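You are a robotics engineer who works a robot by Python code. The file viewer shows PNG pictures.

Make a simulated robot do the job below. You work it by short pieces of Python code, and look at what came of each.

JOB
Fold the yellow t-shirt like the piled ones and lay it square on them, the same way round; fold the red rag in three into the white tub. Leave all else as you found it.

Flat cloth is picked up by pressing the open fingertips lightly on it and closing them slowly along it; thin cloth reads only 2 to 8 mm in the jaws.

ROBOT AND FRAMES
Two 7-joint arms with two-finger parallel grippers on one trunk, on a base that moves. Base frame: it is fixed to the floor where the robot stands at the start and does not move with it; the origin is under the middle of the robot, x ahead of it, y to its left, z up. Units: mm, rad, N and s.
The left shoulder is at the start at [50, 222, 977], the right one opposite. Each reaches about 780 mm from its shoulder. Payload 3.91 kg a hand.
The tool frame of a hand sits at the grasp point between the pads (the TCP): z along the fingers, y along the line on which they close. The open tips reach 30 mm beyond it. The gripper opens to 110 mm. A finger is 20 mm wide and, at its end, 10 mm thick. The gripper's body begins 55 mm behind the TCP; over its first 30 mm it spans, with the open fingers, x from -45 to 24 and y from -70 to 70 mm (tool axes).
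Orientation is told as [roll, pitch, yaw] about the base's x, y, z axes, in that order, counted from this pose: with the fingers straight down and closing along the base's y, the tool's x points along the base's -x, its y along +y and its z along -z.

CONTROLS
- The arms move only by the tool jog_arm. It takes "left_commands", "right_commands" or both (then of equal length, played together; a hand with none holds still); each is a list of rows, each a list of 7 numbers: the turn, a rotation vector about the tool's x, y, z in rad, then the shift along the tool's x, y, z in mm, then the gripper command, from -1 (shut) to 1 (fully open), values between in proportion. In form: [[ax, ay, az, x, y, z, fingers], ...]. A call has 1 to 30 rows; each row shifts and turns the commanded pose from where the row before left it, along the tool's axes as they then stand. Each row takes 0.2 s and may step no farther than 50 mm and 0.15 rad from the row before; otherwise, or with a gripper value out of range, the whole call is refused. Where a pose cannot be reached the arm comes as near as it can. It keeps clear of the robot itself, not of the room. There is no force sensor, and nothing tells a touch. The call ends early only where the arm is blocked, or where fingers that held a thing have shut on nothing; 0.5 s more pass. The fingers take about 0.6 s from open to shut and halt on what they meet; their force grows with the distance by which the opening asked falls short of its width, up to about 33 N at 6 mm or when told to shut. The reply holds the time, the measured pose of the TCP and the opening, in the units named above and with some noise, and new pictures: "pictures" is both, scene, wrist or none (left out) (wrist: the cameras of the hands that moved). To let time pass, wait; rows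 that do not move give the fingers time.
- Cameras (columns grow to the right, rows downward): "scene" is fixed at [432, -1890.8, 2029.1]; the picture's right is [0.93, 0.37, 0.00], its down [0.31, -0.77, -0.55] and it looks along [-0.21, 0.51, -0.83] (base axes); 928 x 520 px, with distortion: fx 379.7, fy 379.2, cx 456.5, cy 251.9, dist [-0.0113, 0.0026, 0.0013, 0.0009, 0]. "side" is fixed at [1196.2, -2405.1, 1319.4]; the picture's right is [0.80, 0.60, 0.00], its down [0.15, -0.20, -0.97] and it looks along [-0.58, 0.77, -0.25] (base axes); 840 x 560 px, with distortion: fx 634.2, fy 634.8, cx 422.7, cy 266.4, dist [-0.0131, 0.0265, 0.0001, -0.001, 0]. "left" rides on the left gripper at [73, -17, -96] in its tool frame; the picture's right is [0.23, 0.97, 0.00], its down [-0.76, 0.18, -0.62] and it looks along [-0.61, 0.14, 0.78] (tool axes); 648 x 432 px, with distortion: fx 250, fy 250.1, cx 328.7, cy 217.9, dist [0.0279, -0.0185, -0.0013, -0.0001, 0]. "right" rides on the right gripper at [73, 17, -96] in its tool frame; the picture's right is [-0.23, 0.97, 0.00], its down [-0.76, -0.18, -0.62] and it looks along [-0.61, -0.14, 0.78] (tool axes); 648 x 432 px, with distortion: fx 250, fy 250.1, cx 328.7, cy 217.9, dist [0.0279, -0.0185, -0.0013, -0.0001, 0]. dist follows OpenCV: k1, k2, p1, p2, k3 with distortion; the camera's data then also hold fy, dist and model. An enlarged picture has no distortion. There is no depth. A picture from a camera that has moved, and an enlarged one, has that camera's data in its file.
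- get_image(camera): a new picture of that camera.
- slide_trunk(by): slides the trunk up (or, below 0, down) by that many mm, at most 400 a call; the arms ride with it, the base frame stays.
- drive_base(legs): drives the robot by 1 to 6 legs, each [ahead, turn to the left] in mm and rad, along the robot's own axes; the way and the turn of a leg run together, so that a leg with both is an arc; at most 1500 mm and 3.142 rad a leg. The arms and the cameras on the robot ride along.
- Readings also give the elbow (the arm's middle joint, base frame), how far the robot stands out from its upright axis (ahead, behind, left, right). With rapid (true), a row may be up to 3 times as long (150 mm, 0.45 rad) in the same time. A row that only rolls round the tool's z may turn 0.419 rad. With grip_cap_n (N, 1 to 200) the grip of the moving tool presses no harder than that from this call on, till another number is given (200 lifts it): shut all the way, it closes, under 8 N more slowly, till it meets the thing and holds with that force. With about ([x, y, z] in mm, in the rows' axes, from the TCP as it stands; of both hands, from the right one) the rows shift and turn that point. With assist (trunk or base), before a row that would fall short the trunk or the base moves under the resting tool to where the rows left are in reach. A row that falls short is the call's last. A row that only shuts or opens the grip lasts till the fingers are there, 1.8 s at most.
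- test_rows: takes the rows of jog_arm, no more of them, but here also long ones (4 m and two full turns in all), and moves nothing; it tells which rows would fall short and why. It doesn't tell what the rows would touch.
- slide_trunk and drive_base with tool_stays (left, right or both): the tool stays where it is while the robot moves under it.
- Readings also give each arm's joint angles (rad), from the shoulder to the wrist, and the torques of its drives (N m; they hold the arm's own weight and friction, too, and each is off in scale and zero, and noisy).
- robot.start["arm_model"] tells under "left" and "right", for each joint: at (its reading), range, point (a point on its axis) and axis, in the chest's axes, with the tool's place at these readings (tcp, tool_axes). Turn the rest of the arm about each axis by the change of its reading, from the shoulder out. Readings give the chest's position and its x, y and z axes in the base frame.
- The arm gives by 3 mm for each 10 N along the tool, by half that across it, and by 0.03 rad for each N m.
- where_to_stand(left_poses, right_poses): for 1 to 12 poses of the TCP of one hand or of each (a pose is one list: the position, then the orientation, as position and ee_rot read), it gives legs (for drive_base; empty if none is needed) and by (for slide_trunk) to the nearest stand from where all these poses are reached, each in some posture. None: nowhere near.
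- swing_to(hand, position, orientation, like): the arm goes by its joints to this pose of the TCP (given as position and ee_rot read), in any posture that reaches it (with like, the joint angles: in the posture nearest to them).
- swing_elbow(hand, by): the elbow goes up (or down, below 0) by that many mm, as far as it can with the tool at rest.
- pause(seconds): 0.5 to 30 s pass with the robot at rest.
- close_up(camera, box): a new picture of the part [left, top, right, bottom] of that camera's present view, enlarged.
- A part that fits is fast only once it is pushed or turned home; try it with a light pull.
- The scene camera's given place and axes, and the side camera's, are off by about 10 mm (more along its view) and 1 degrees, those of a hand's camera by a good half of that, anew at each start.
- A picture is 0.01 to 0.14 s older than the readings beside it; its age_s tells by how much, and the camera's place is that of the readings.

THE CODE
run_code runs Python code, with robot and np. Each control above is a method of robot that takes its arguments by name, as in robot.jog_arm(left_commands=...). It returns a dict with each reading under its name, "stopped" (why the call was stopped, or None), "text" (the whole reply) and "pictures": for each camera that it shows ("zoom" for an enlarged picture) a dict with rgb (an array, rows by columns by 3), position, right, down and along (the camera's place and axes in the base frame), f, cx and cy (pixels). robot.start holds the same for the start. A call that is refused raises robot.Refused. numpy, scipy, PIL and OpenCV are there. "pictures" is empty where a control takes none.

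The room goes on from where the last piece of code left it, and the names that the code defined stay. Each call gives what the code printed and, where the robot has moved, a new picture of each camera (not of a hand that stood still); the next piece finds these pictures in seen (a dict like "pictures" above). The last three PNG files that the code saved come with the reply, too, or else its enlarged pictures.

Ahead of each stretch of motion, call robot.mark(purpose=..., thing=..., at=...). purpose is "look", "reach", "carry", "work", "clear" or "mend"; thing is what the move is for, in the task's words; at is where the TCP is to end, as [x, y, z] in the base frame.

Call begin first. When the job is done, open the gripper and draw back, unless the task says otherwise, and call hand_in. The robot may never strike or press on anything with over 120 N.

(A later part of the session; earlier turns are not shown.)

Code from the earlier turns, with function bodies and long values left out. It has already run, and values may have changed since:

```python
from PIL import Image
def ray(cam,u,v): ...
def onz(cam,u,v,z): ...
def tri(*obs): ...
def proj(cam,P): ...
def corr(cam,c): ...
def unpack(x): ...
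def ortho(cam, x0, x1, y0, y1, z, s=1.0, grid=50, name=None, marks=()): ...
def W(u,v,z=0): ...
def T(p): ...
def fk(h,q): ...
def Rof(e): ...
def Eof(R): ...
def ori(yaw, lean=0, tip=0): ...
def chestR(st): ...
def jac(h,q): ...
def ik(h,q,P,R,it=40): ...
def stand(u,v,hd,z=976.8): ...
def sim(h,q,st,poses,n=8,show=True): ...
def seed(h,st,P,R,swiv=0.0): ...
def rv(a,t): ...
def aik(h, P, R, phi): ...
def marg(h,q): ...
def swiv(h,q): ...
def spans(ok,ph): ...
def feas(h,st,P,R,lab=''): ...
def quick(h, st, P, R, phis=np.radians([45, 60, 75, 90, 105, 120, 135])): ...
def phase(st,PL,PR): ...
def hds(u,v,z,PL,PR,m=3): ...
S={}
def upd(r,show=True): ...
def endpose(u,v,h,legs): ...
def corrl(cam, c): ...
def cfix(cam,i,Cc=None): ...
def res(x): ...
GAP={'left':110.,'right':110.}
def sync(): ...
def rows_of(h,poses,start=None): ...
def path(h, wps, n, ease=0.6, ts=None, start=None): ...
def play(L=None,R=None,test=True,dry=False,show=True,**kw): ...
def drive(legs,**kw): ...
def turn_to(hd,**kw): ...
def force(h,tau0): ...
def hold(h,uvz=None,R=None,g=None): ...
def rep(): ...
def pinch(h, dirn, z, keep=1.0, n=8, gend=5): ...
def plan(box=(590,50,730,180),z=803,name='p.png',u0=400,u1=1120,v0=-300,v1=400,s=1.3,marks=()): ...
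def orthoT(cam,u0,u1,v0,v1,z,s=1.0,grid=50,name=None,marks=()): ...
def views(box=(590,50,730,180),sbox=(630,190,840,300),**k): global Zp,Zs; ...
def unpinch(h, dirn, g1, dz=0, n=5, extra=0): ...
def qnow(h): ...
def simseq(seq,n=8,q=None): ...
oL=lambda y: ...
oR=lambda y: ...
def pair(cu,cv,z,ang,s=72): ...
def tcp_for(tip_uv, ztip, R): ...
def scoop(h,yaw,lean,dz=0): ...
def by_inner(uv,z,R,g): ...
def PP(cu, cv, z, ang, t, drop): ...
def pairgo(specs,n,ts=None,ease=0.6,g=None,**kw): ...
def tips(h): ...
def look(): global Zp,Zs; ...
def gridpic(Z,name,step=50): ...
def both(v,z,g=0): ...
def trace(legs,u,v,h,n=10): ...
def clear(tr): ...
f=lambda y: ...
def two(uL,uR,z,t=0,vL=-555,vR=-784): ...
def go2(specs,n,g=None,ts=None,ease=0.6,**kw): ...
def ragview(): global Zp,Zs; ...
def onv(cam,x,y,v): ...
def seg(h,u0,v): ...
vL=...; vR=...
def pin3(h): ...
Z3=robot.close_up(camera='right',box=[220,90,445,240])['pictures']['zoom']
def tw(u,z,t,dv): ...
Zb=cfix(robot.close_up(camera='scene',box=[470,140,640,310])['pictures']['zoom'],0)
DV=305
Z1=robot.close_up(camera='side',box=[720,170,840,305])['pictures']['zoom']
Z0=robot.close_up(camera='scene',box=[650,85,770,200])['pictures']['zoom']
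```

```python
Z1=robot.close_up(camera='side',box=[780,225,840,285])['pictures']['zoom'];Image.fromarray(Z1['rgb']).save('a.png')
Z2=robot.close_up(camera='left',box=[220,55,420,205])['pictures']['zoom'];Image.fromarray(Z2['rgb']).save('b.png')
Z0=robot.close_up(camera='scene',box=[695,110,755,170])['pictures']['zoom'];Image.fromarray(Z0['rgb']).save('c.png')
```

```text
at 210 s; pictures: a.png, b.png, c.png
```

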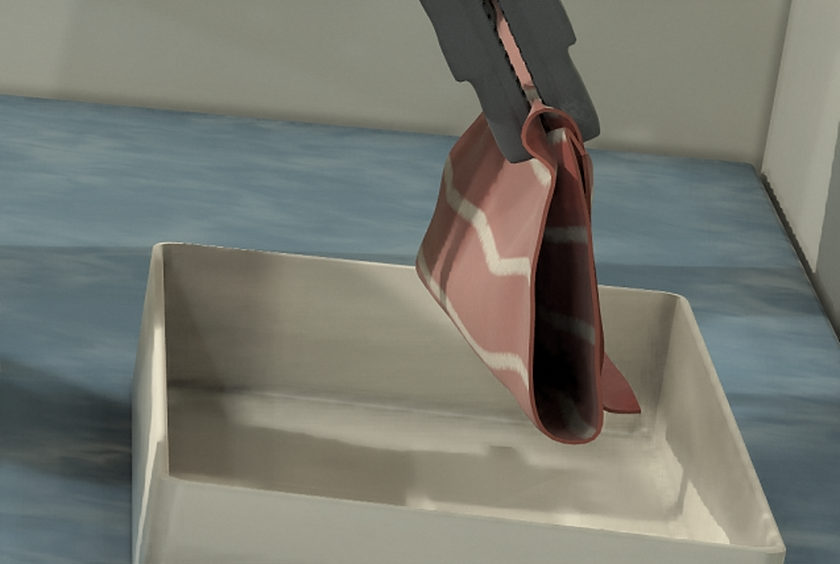

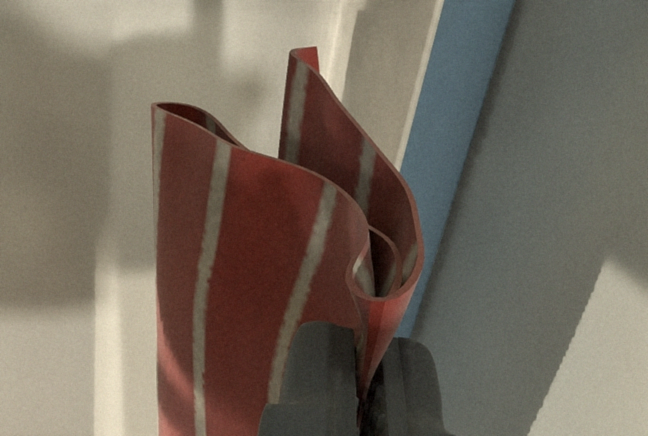

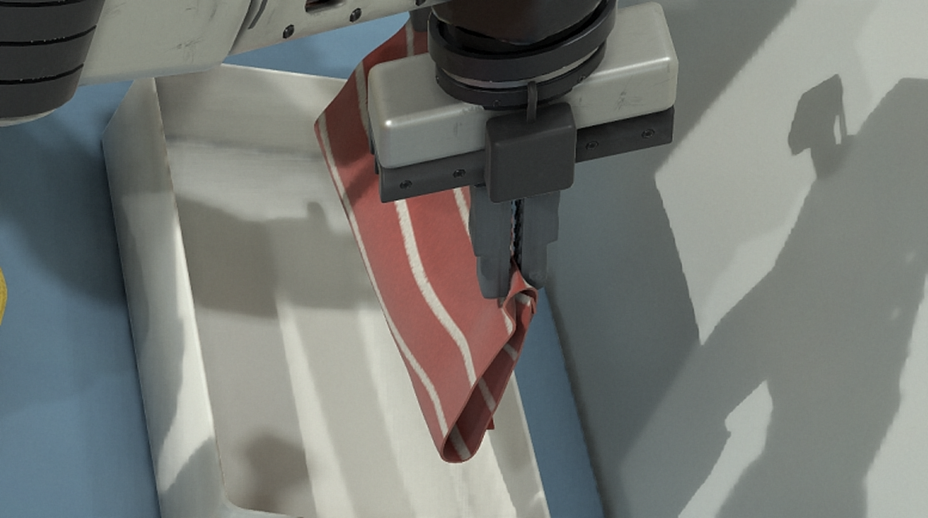

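```python
c1,c2,c0=cfix(Z1,1),cfix(Z2,2),cfix(Z0,0)
for n,obs in dict(loopR=[(c1,570,442),(c0,455,462)],flapR=[(c1,640,412),(c0,494,428)],loopL=[(c1,417,268),(c2,152,103)],loopL2=[(c0,315,125),(c2,152,103)],tipR=[(c1,556,151),(c0,517,294)]).items():
    p,e=tri(*obs);print(n,T(p).round(1),e)
print('flapL', [T(onz(c2,317,47,z)).round(1) for z in(865,875,885)])
cl=cfix(seen['left'],2);cr=cfix(seen['right'],3)
print('left cam rim near',[T(onz(cl,x,y,855)).round(1) for x,y in[(110,0),(172,265)]],'far',[T(onz(cl,x,y,855)).round(1) for x,y in[(370,12),(352,100)]],'floor far',T(onz(cl,333,10,804)))
print('right cam rim near',[T(onz(cr,x,y,855)).round(1) for x,y in[(35,0),(214,246)]],'far',[T(onz(cr,x,y,855)).round(1) for x,y in[(316,0),(352,178)]])
```

```text
loopR [ 991.4 -508.7  871. ] [0.0, 0.0]
flapR [1009.4 -487.1  877.7] [0.1, 0.1]
loopL [ 961.7 -240.6  866. ] [0.3, 0.3]
loopL2 [ 961.9 -240.8  864.8] [0.5, 0.5]
tipR [ 977.6 -482.6  953.5] [0.2, 0.2]
flapL [array([1003.1, -223.4,  865. ]), array([ 997.8, -221.7,  875. ]), array([ 992.5, -220. ,  885. ])]
left cam rim near [array([ 886.8, -209.2,  855. ]), array([ 887.6, -412.5,  855. ])] far [array([1042.2, -182. ,  855. ]), array([1047. , -242.5,  855. ])] floor far [1039.6 -186.1  804. ]
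right cam rim near [array([ 887.6, -360.3,  855. ]), array([ 888.6, -541.9,  855. ])] far [array([1043.6, -393.6,  855. ]), array([1043.8, -543.4,  855. ])]
at 210 s; pictures: none, as the robot has not moved
```

```python
def tw2(uL,uR,z,t):return two(uL,uR,z,t,vL+DV,vR+DV)
specs=[tw2(1003,997,930,-32),tw2(1012,1003,902,-33),tw2(999,993,891,-31),tw2(981,978,882,-28),tw2(963,962,868,-24),tw2(950,950,848,-20),tw2(943,943,829,-17),tw2(940,940,814,-15)]
simseq([(None,*s) for s in specs],n=3)
go2(specs,24,dry=True)
```

```text
hd -12 l [ 987.1 -263.   955.4] err 0 margin 0.63 j6 q 1.47 0.69 -1.43 1.41 1.03 -1.30 -0.61 elbow [ 695.  -47. 1100.] maxv -43 phi 84
hd -12 r [ 981.1 -474.   955.4] err 0 margin 0.31 j2 q 1.67 -0.09 -1.85 0.73 -1.65 1.00 -0.86 elbow [ 631. -617. 1145.] maxv -617 phi 107
hd -12 l [ 995.7 -263.   927.2] err 0 margin 0.73 j6 q 1.42 0.67 -1.45 1.37 0.98 -1.23 -0.60 elbow [ 695.  -52. 1087.] maxv -49 phi 84
hd -12 r [ 986.7 -474.   927.2] err 0 margin 0.29 j2 q 1.61 -0.11 -1.87 0.68 -1.67 0.94 -0.86 elbow [ 632. -611. 1127.] maxv -611 phi 107
hd -12 l [ 983.5 -263.   916.7] err 0 margin 0.76 j6 q 1.40 0.68 -1.45 1.40 1.00 -1.24 -0.58 elbow [ 693.  -48. 1084.] maxv -48 phi 85
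hd -12 r [ 977.5 -474.   916.7] err 0 margin 0.29 j2 q 1.60 -0.10 -1.88 0.72 -1.67 0.96 -0.84 elbow [ 632. -615. 1125.] maxv -612 phi 107
hd -12 l [ 966.9 -263.   908.5] err 0 margin 0.73 j6 q 1.39 0.70 -1.45 1.44 1.03 -1.28 -0.57 elbow [ 691.  -43. 1082.] maxv -43 phi 85
hd -12 r [ 963.9 -474.   908.5] err 0 margin 0.31 j2 q 1.60 -0.08 -1.88 0.77 -1.65 1.00 -0.83 elbow [ 632. -622. 1125.] maxv -618 phi 107
hd -12 l [ 950.8 -263.   895.4] err 0 margin 0.70 j6 q 1.38 0.71 -1.45 1.46 1.08 -1.31 -0.57 elbow [ 689.  -41. 1078.] maxv -41 phi 85
hd -12 r [ 949.8 -474.   895.4] err 0 margin 0.33 j2 q 1.59 -0.07 -1.87 0.78 -1.62 1.04 -0.84 elbow [ 632. -624. 1121.] maxv -623 phi 107
hd -12 l [ 939.7 -263.   876.2] err 0 margin 0.69 j6 q 1.35 0.70 -1.46 1.44 1.12 -1.32 -0.59 elbow [ 689.  -43. 1072.] maxv -41 phi 85
hd -12 r [ 939.7 -474.   876.2] err 0 margin 0.32 j2 q 1.55 -0.09 -1.87 0.74 -1.59 1.08 -0.89 elbow [ 632. -619. 1111.] maxv -619 phi 105
hd -12 l [ 934.2 -263.   857.7] err 0 margin 0.69 j6 q 1.33 0.68 -1.46 1.41 1.15 -1.32 -0.61 elbow [ 689.  -46. 1065.] maxv -44 phi 85
hd -12 r [ 934.2 -474.   857.7] err 0 margin 0.29 j2 q 1.51 -0.11 -1.86 0.67 -1.56 1.10 -0.94 elbow [ 631. -611. 1099.] maxv -611 phi 104
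hd -12 l [ 932.2 -263.   843. ] err 0 margin 0.69 j6 q 1.31 0.67 -1.47 1.37 1.17 -1.31 -0.63 elbow [ 690.  -51. 1059.] maxv -48 phi 85
hd -12 r [ 932.2 -474.   843. ] err 0 margin 0.25 j2 q 1.48 -0.15 -1.86 0.59 -1.54 1.12 -0.99 elbow [ 630. -599. 1088.] maxv -599 phi 103
TEST: every row is in reach
at 210 s; pictures: scene, side
```

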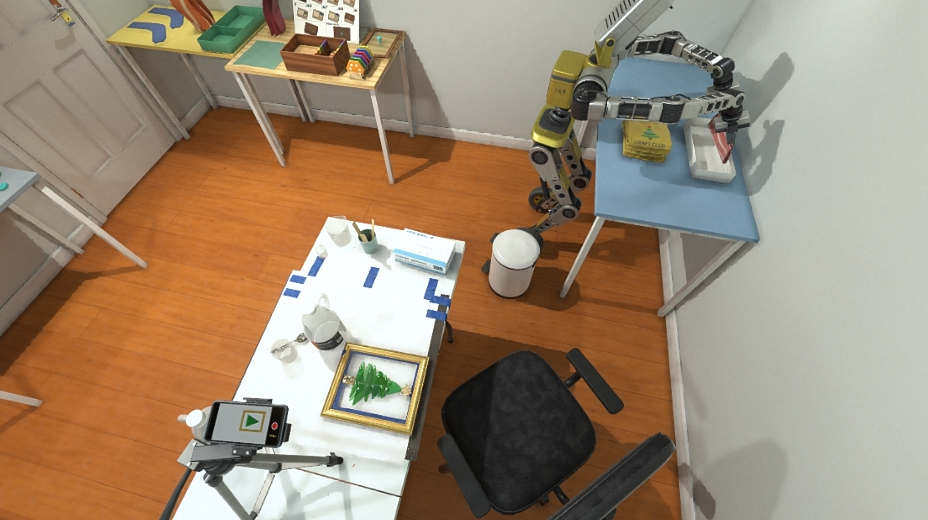

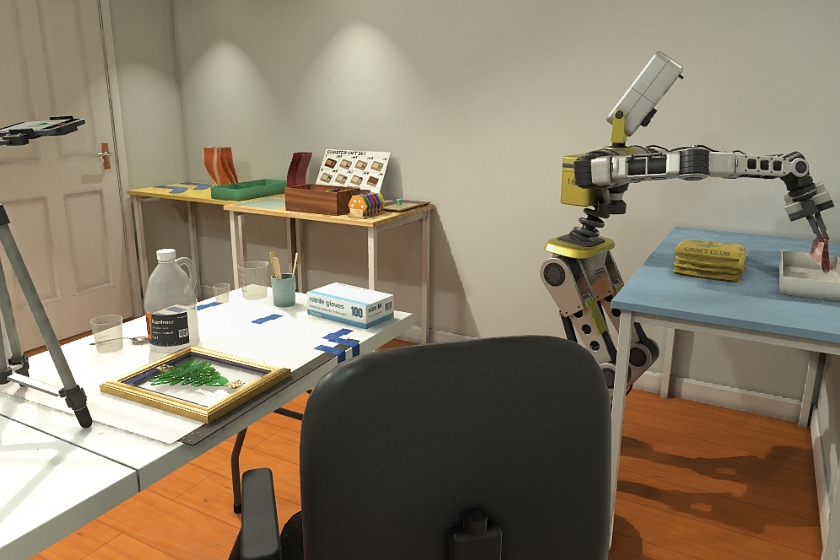

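```python
robot.mark(purpose='carry',thing='red rag',at=[float(x) for x in W(932,vL+DV,843)])
r=go2(specs,24)
def tubview():
    global Z0,Z2,Z3
    Z0=robot.close_up(camera='scene',box=[670,105,760,190])['pictures']['zoom'];Image.fromarray(Z0['rgb']).save('a.png')
    Z2=robot.close_up(camera='left',box=[220,55,560,280])['pictures']['zoom'];Image.fromarray(Z2['rgb']).save('b.png')
    Z3=robot.close_up(camera='right',box=[200,30,540,255])['pictures']['zoom'];Image.fromarray(Z3['rgb']).save('c.png')
tubview()
```

```text
t 215.6 stopped None base [ 328.6 -376.8] hd -11.6 chest [ 329.3 -376.  1121.5]
  l [ 931.8 -263.   841.9] rpy [ 15.1  -0.2 -90. ] gap 3.3 elbow [ 689.2  -50.6 1058. ] q 1.30 0.67 -1.46 1.37 1.17 -1.31 -0.63 phi 85
  r [ 933.9 -473.5  843. ] rpy [ 15.2   0.3 -90.1] gap 3.3 elbow [ 630.7 -598.  1087. ] q 1.47 -0.15 -1.85 0.57 -1.55 1.12 -1.00 phi 103
at 216 s; pictures: scene, right, left, side, a.png, b.png, c.png
```

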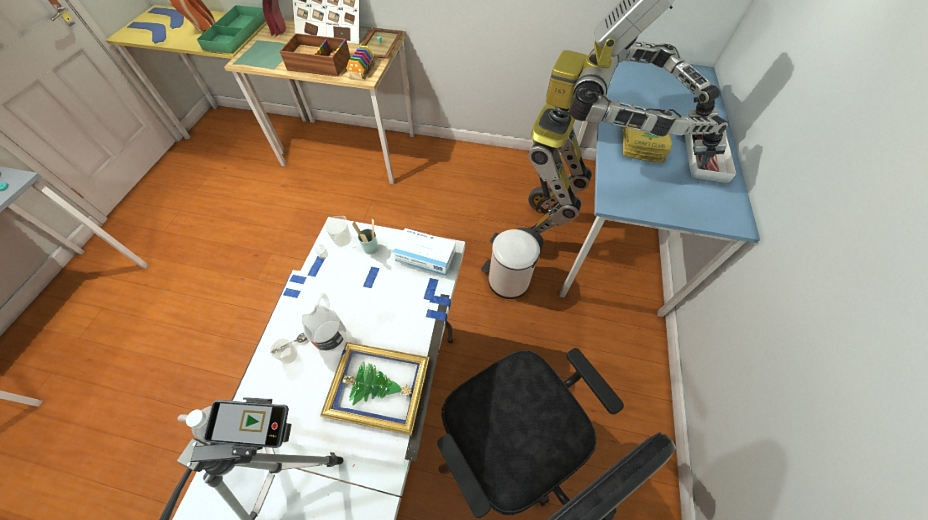

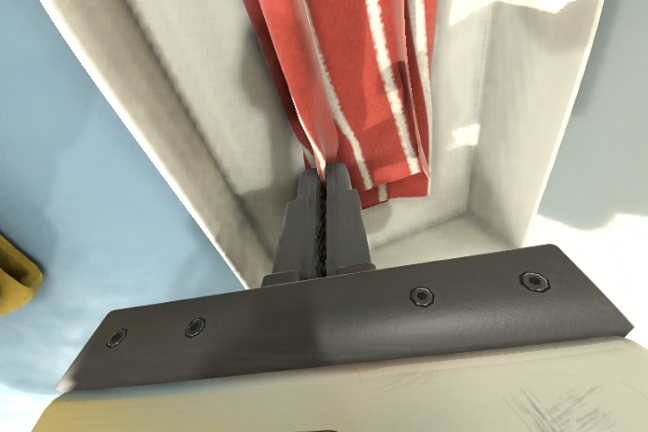

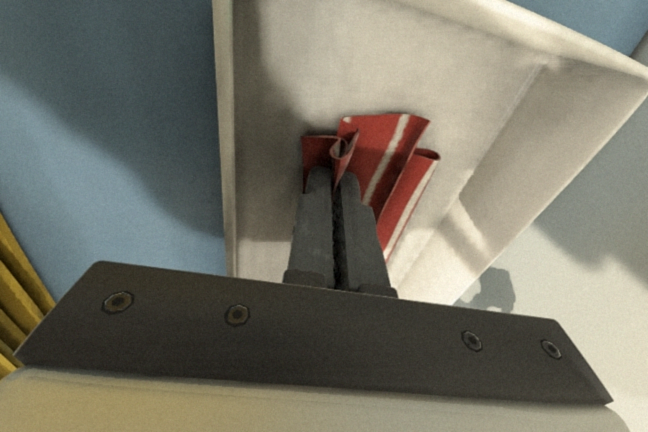

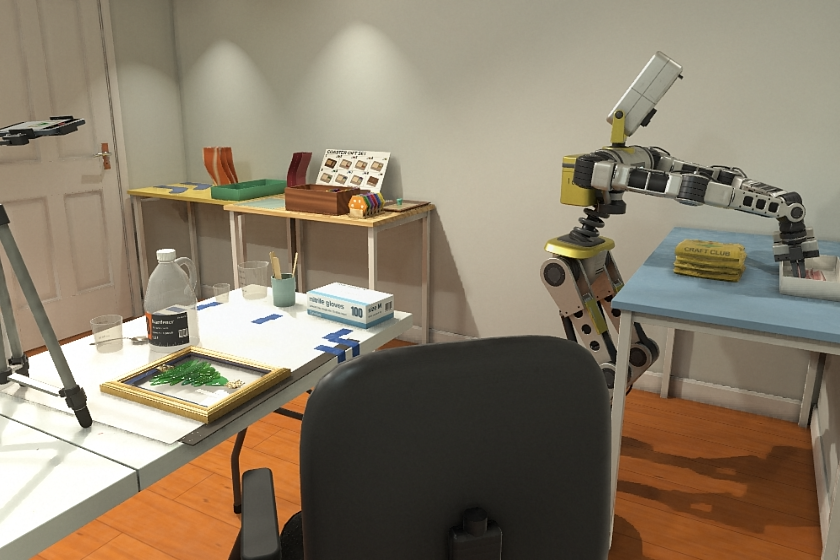

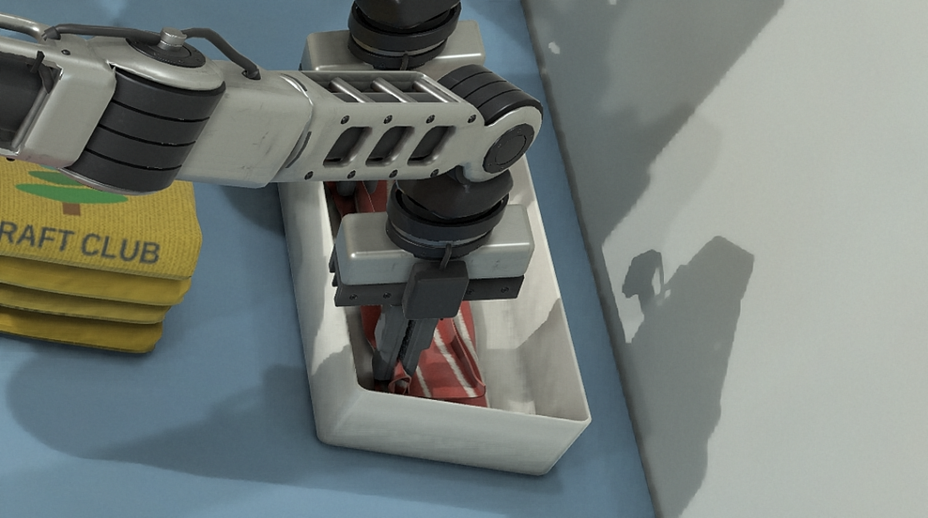

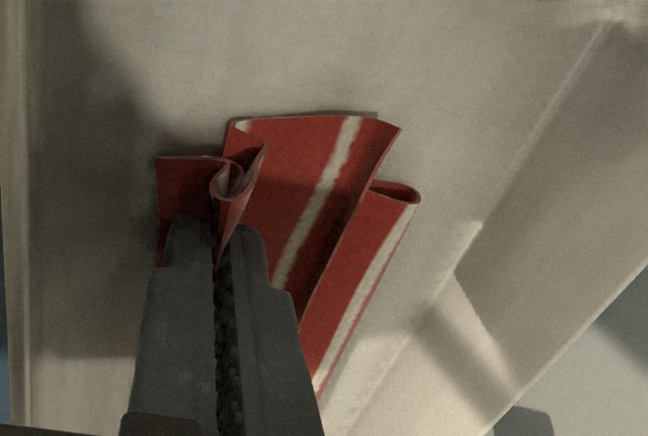

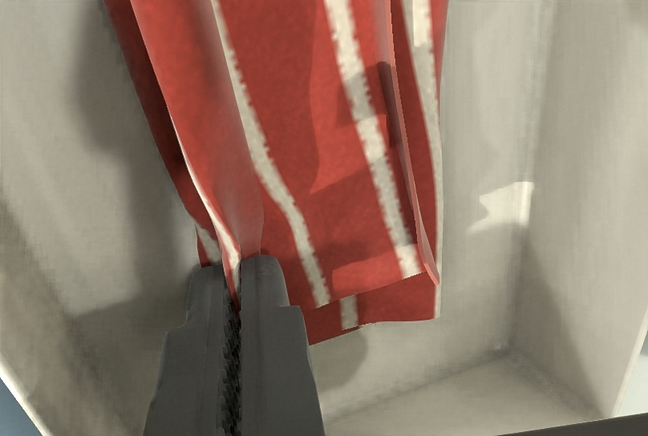

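```python
c0,c2,c3=cfix(Z0,0),cfix(Z2,2),cfix(Z3,3)
print('L belly',T(onz(c2,156,157,809)).round(1),T(onz(c2,160,260,809)).round(1),'far fold',T(onz(c2,421,196,810)).round(1),T(onz(c2,320,395,810)).round(1),'flap corner',T(onz(c2,402,128,818)).round(1),'flap bend',T(onz(c2,228,122,812)).round(1),'tip',T(onz(c2,215,222,813)).round(1))
print('R belly',[T(onz(c3,x,y,809)).round(1) for x,y in[(103,0),(150,130),(198,235)]],'far fold',[T(onz(c3,x,y,810)).round(1) for x,y in[(447,0),(438,317)]],'flap',[T(onz(c3,x,y,820)).round(1) for x,y in[(392,0),(438,283)]])
print('floor corner',T(onz(c3,510,350,804)),T(onz(c2,607,22,804)))
Z2b=robot.close_up(camera='left',box=[285,95,450,205])['pictures']['zoom'];Image.fromarray(Z2b['rgb']).save('b.png')
Z0b=robot.close_up(camera='scene',box=[695,145,730,178])['pictures']['zoom'];Image.fromarray(Z0b['rgb']).save('a.png')
Z1=robot.close_up(camera='side',box=[770,230,840,300])['pictures']['zoom'];Image.fromarray(Z1['rgb']).save('c.png')
```

```text
L belly [ 919.4 -238.1  809. ] [ 925.7 -269.4  809. ] far fold [1005.4 -240.2  810. ] [1009.6 -336.7  810. ] flap corner [ 979.8 -219.1  818. ] flap bend [ 934.9 -226.   812. ] tip [ 938.  -253.1  813. ]
R belly [array([ 929.2, -399.8,  809. ]), array([ 929.9, -425.7,  809. ]), array([ 933.4, -454.4,  809. ])] far fold [array([1008.3, -418.3,  810. ]), array([1007.3, -511.9,  810. ])] flap [array([ 988.3, -414. ,  820. ]), array([1000.5, -490.2,  820. ])]
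floor corner [1045.3 -548.   804. ] [1042.  -185.8  804. ]
at 216 s; pictures: b.png, a.png, c.png
```

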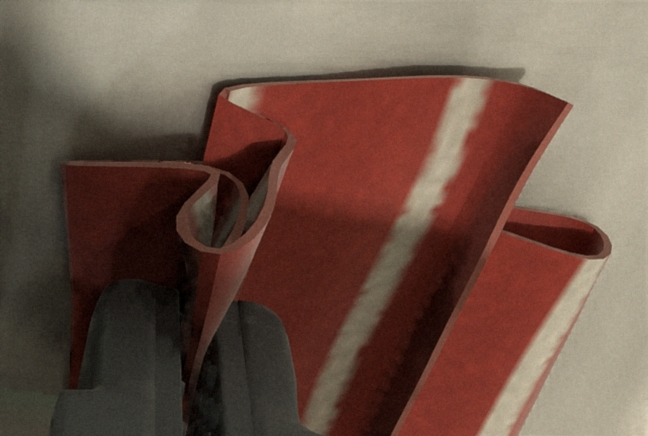

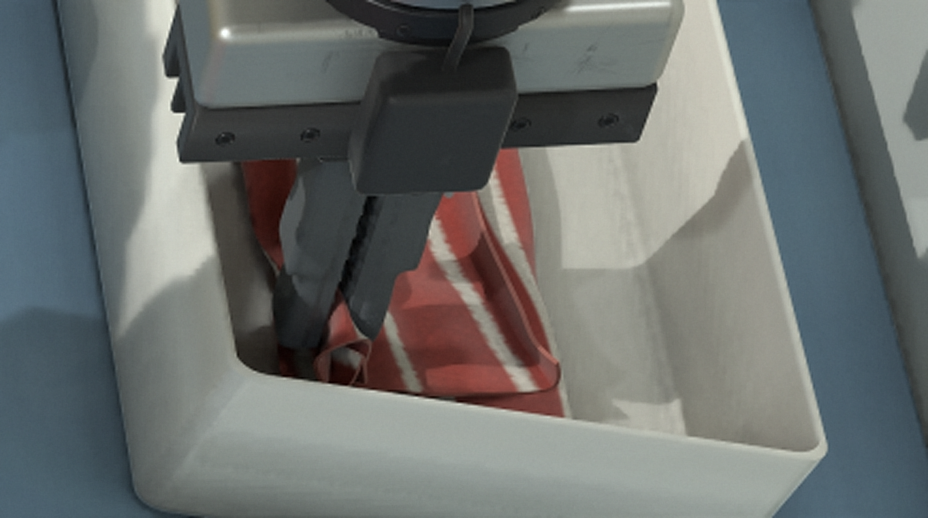

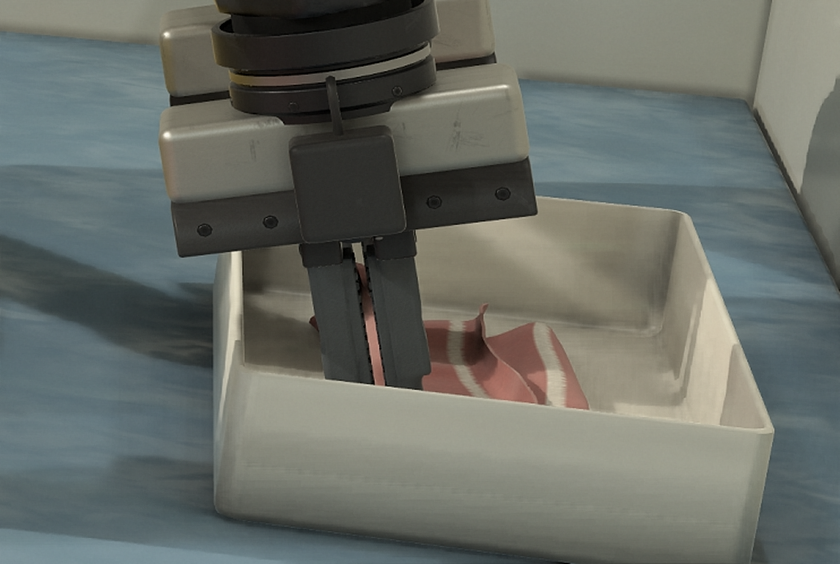

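```python
robot.mark(purpose='mend',thing='red rag',at=[float(x) for x in W(1008,vL+DV,929)])
r=go2([tw2(958,957,848,-21),tw2(992,987,890,-29),tw2(1024,1012,904,-35)],13)
Z1=robot.close_up(camera='side',box=[770,230,840,300])['pictures']['zoom'];Image.fromarray(Z1['rgb']).save('a.png')
Z2=robot.close_up(camera='left',box=[220,55,420,205])['pictures']['zoom'];Image.fromarray(Z2['rgb']).save('b.png')
Z0=robot.close_up(camera='scene',box=[690,115,760,185])['pictures']['zoom'];Image.fromarray(Z0['rgb']).save('c.png')
```

```text
t 218.8 stopped None base [ 328.5 -376.8] hd -11.6 chest [ 329.6 -376.  1121.2]
  l [1006.7 -262.8  927.6] rpy [ 35.    0.  -89.8] gap 3.3 elbow [ 696.5  -55.8 1086. ] q 1.42 0.65 -1.45 1.33 0.95 -1.19 -0.60 phi 85
  r [ 995.7 -473.9  927.5] rpy [ 35.    0.  -90.1] gap 3.3 elbow [ 632.7 -604.4 1123. ] q 1.60 -0.13 -1.87 0.64 -1.70 0.91 -0.87 phi 107
at 219 s; pictures: scene, right, left, side, a.png, b.png, c.png
```

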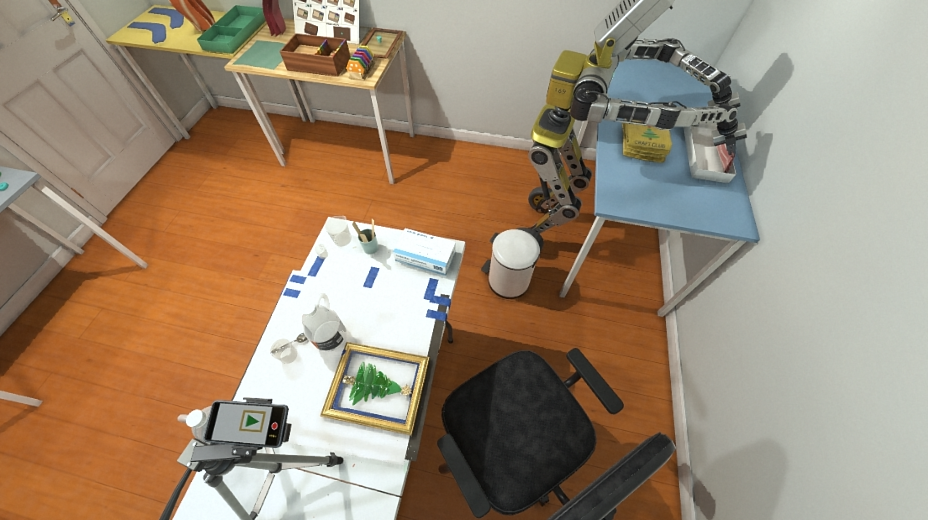

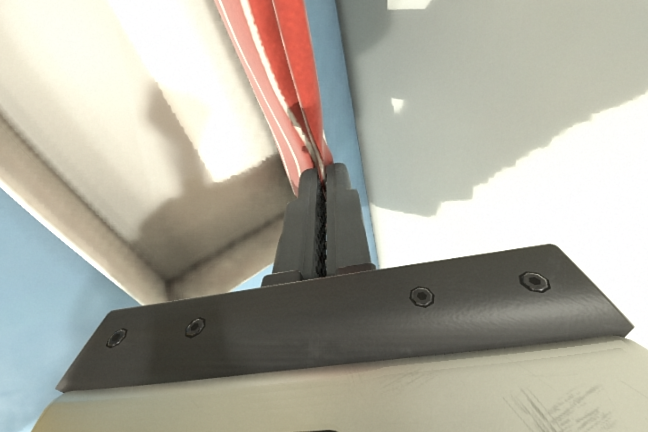

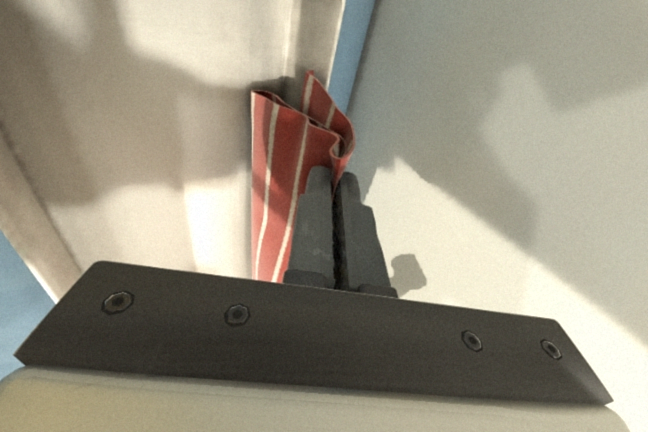

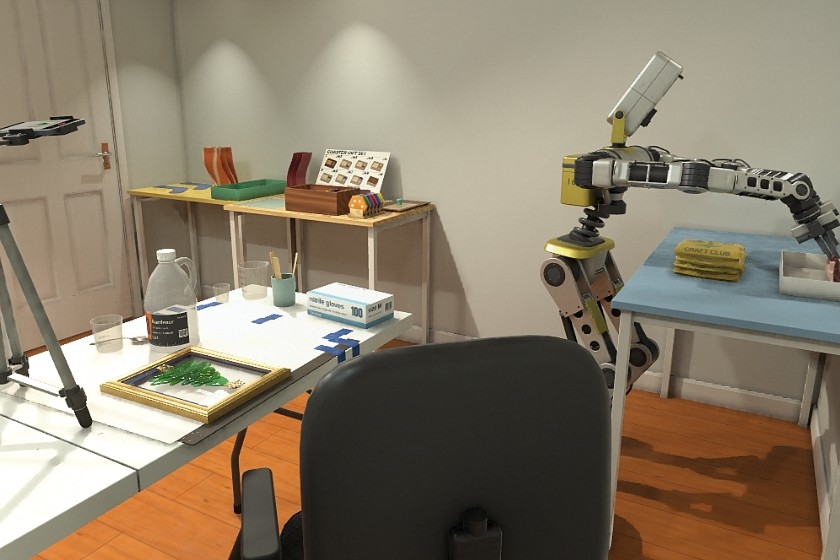

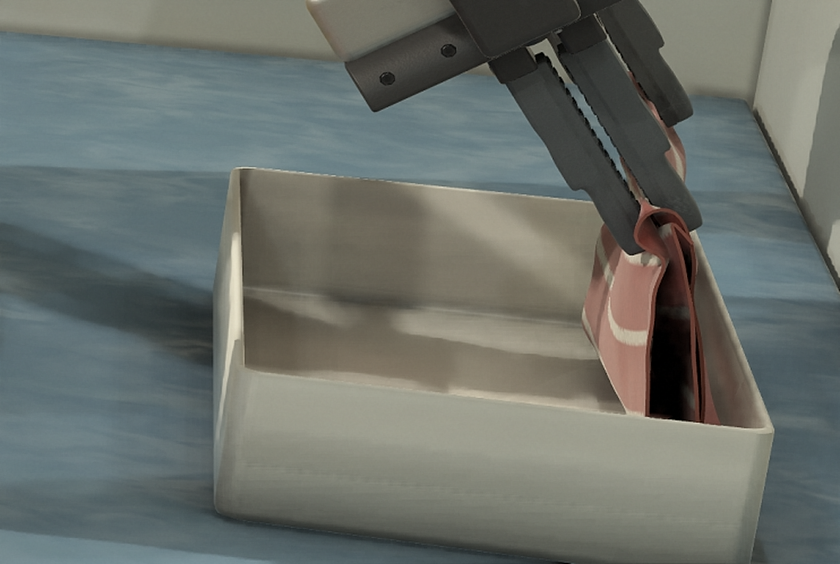

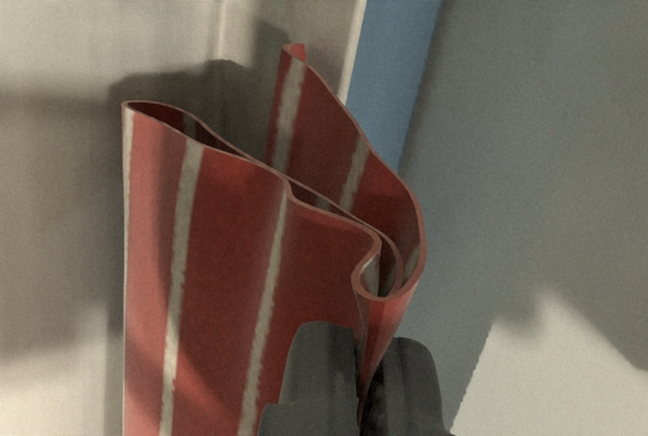

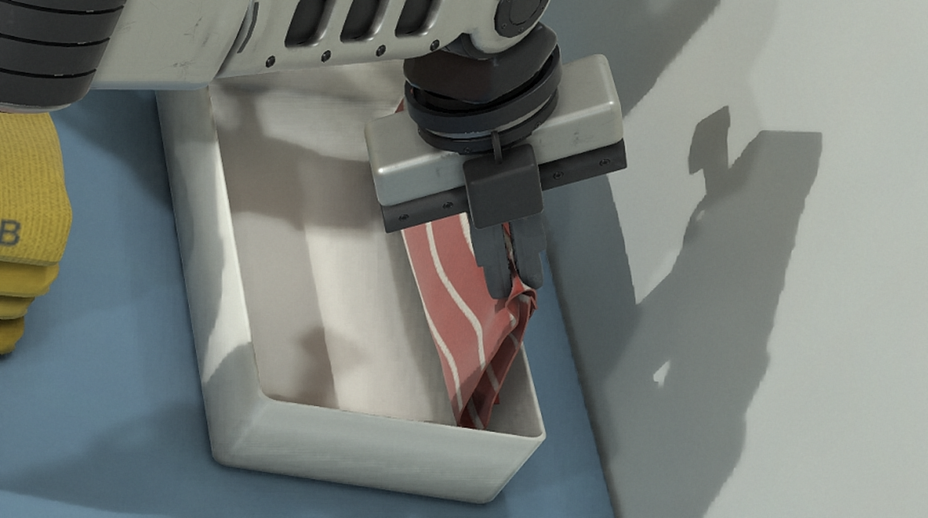

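```python
robot.mark(purpose='carry',thing='red rag',at=[float(x) for x in W(921,vL+DV,844)])
specs=[tw2(1021,1010,892,-34),tw2(1000,992,876,-29),tw2(972,968,853,-22),tw2(946,945,831,-15.5),tw2(927,927,815,-11)]
r=go2(specs,19)
tubview()
```

```text
t 223.8 stopped None base [ 328.6 -376.8] hd -11.6 chest [ 329.4 -376.1 1121.6]
  l [ 921.3 -263.3  843.7] rpy [ 10.8   0.2 -89.8] gap 3.3 elbow [ 690.9  -52.9 1061. ] q 1.32 0.66 -1.47 1.35 1.23 -1.36 -0.65 phi 85
  r [ 922.2 -473.7  844.5] rpy [ 11.   -0.1 -90.4] gap 3.3 elbow [ 630.1 -594.9 1087. ] q 1.47 -0.16 -1.82 0.55 -1.53 1.20 -1.02 phi 101
at 224 s; pictures: scene, right, left, side, a.png, b.png, c.png
```

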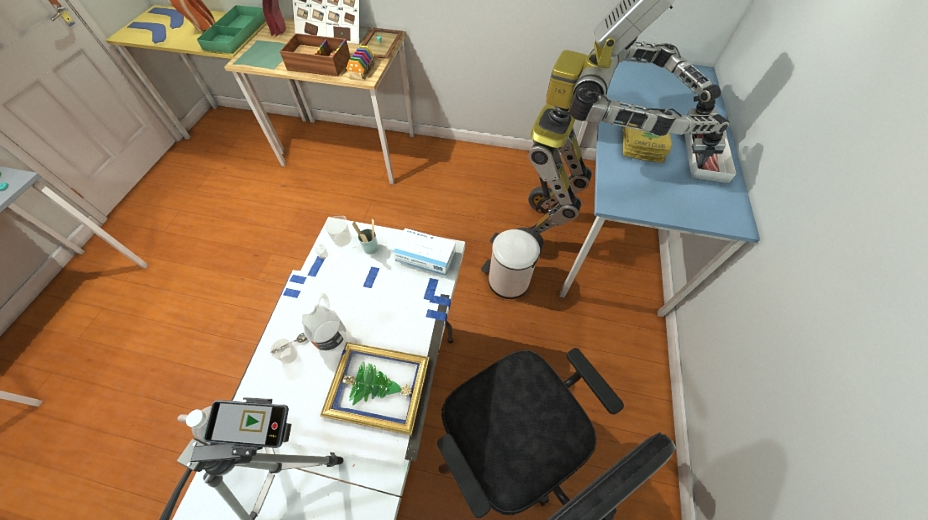

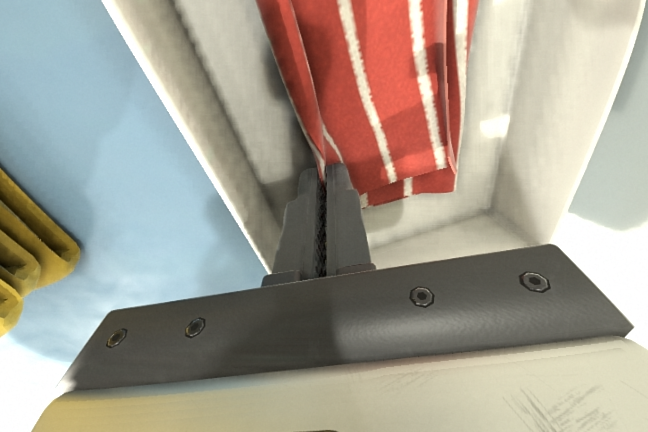

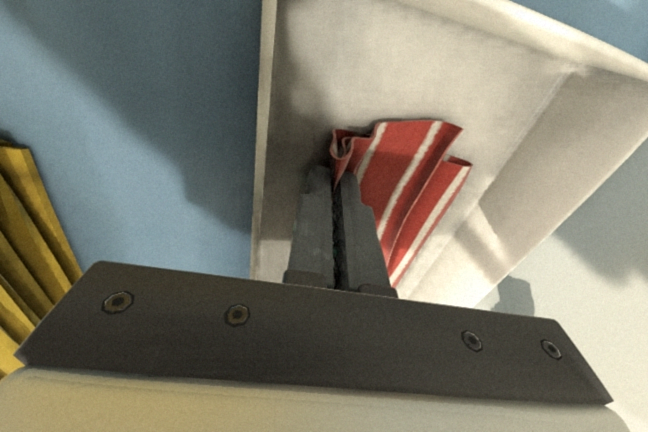

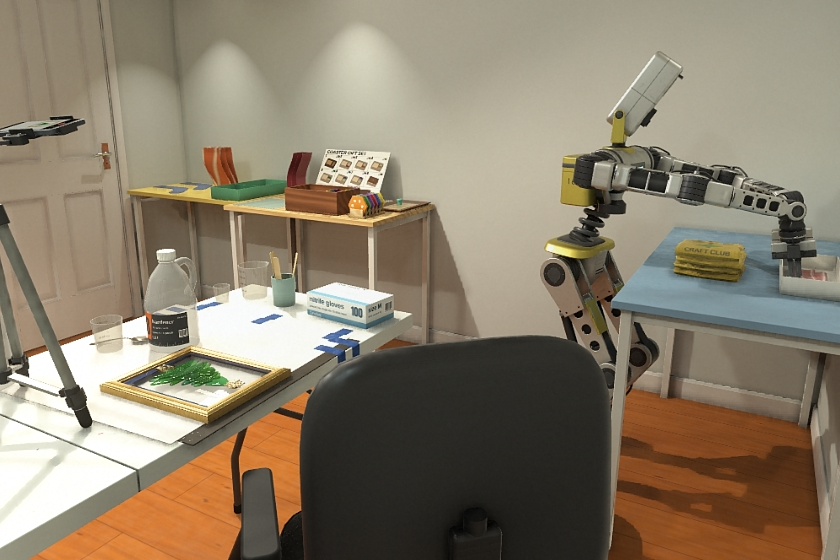

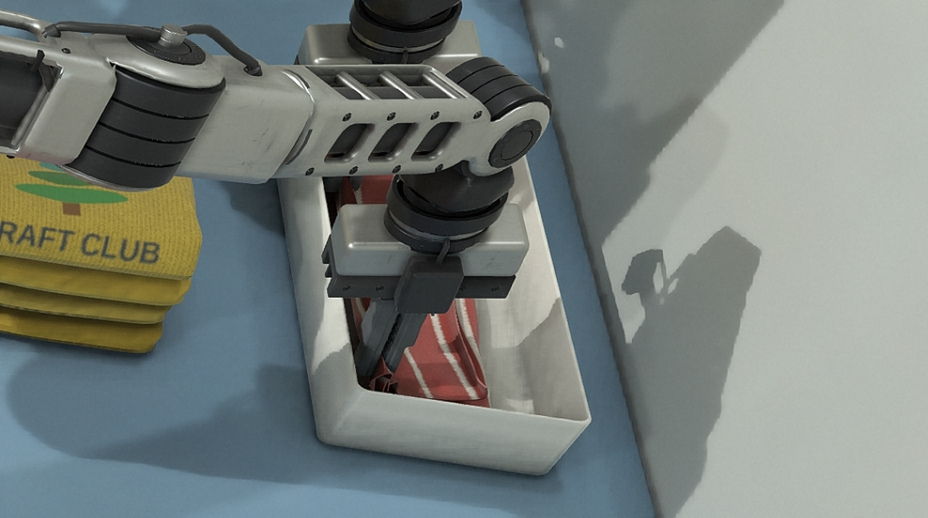

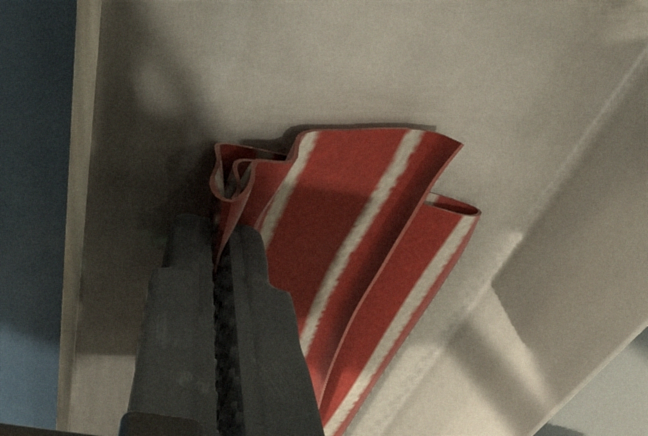

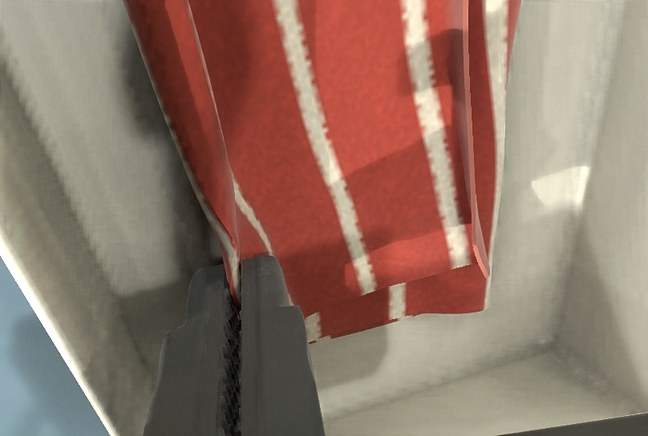

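```python
c0,c2,c3=cfix(Z0,0),cfix(Z2,2),cfix(Z3,3)
print('L belly',T(onz(c2,215,145,809)).round(1),'far fold',T(onz(c2,481,212,810)).round(1),T(onz(c2,340,432,810)).round(1),'flap corner',T(onz(c2,463,143,818)).round(1))
print('R belly',[T(onz(c3,x,y,812)).round(1) for x,y in[(124,0),(175,140),(215,235)]],'far fold',[T(onz(c3,x,y,810)).round(1) for x,y in[(522,0),(487,310)]],'flap',[T(onz(c3,x,y,820)).round(1) for x,y in[(468,0),(489,278)]])
Z2b=robot.close_up(camera='left',box=[305,95,480,212])['pictures']['zoom'];Image.fromarray(Z2b['rgb']).save('b.png')
Z0b=robot.close_up(camera='scene',box=[690,145,725,178])['pictures']['zoom'];Image.fromarray(Z0b['rgb']).save('a.png')
Z1=robot.close_up(camera='side',box=[770,230,840,300])['pictures']['zoom'];Image.fromarray(Z1['rgb']).save('c.png')
```

```text
L belly [ 921.8 -233.9  809. ] far fold [1014.6 -241.1  810. ] [1014.8 -358.   810. ] flap corner [ 986.6 -219.5  818. ]
R belly [array([ 919.3, -401.4,  812. ]), array([ 920.9, -429.7,  812. ]), array([ 923.7, -455.8,  812. ])] far fold [array([1010.7, -423.3,  810. ]), array([1008.9, -513.4,  810. ])] flap [array([ 990.7, -418.6,  820. ]), array([1001.6, -492.6,  820. ])]
at 224 s; pictures: b.png, a.png, c.png
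```

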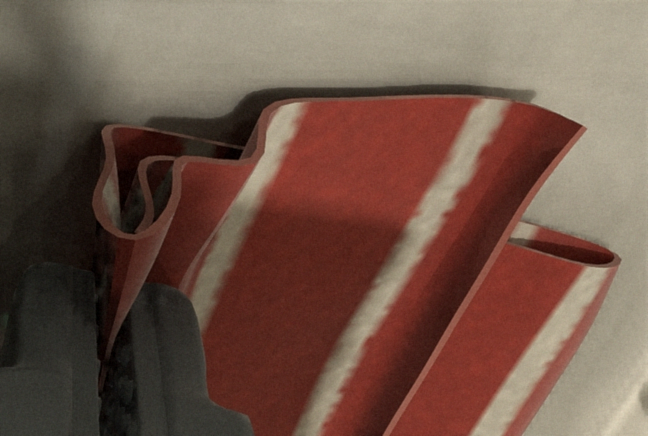

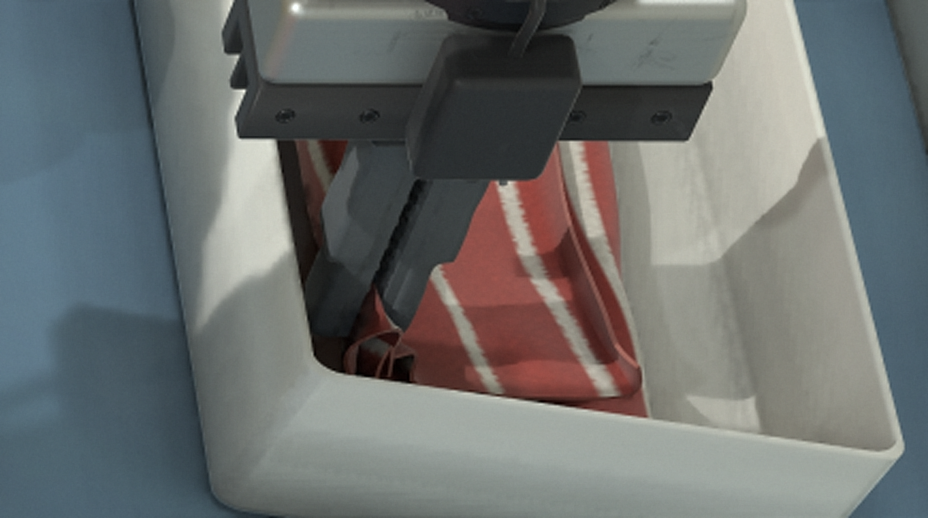

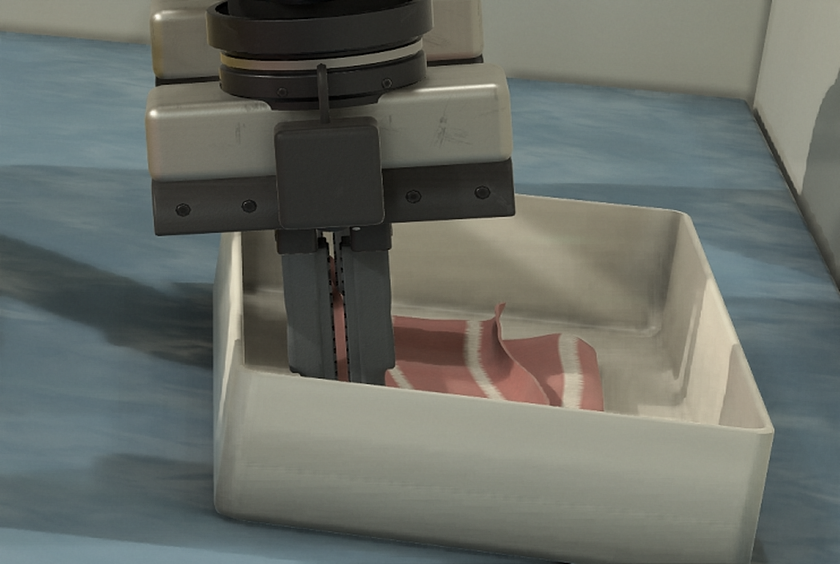

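```python
GAP['left']=GAP['right']=4
robot.mark(purpose='clear',thing='red rag',at=[float(x) for x in W(925,vL+DV,925)])
def rel(v):
    out=[]
    for u,z,t,g in [(928.5,814.5,-11,12),(930.5,814,-11,20),(932,814,-11,25),(932,818,-11,25),(932,828,-11.5,25),(932,843,-12,25),(932,862,-12.5,25),(932,882,-13,25),(932,896,-13.5,25)]:
        R=ori(-90,0,t);out.append((W(*tcp_for((u,v),z,R)),R,g))
    return out
r=play(rel(vL+DV),rel(vR+DV))
Z0=robot.close_up(camera='scene',box=[680,110,750,185])['pictures']['zoom'];Image.fromarray(Z0['rgb']).save('a.png')
Z2=robot.close_up(camera='left',box=[220,55,480,260])['pictures']['zoom'];Image.fromarray(Z2['rgb']).save('b.png')
Z3=robot.close_up(camera='right',box=[170,0,470,200])['pictures']['zoom'];Image.fromarray(Z3['rgb']).save('c.png')
```

```text
t 226.0 stopped None base [ 328.5 -376.8] hd -11.6 chest [ 329.4 -376.1 1121.2]
  l [ 924.5 -263.   924.2] rpy [ 13.3   0.1 -89.8] gap 25.2 elbow [ 693.   -45.1 1095. ] q 1.45 0.69 -1.43 1.43 1.28 -1.49 -0.64 phi 84
  r [ 925.9 -473.8  924.1] rpy [ 13.4   0.  -90.4] gap 25.2 elbow [ 631.9 -616.4 1133. ] q 1.62 -0.09 -1.78 0.71 -1.51 1.28 -0.95 phi 103
at 226 s; pictures: scene, right, left, side, a.png, b.png, c.png
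```

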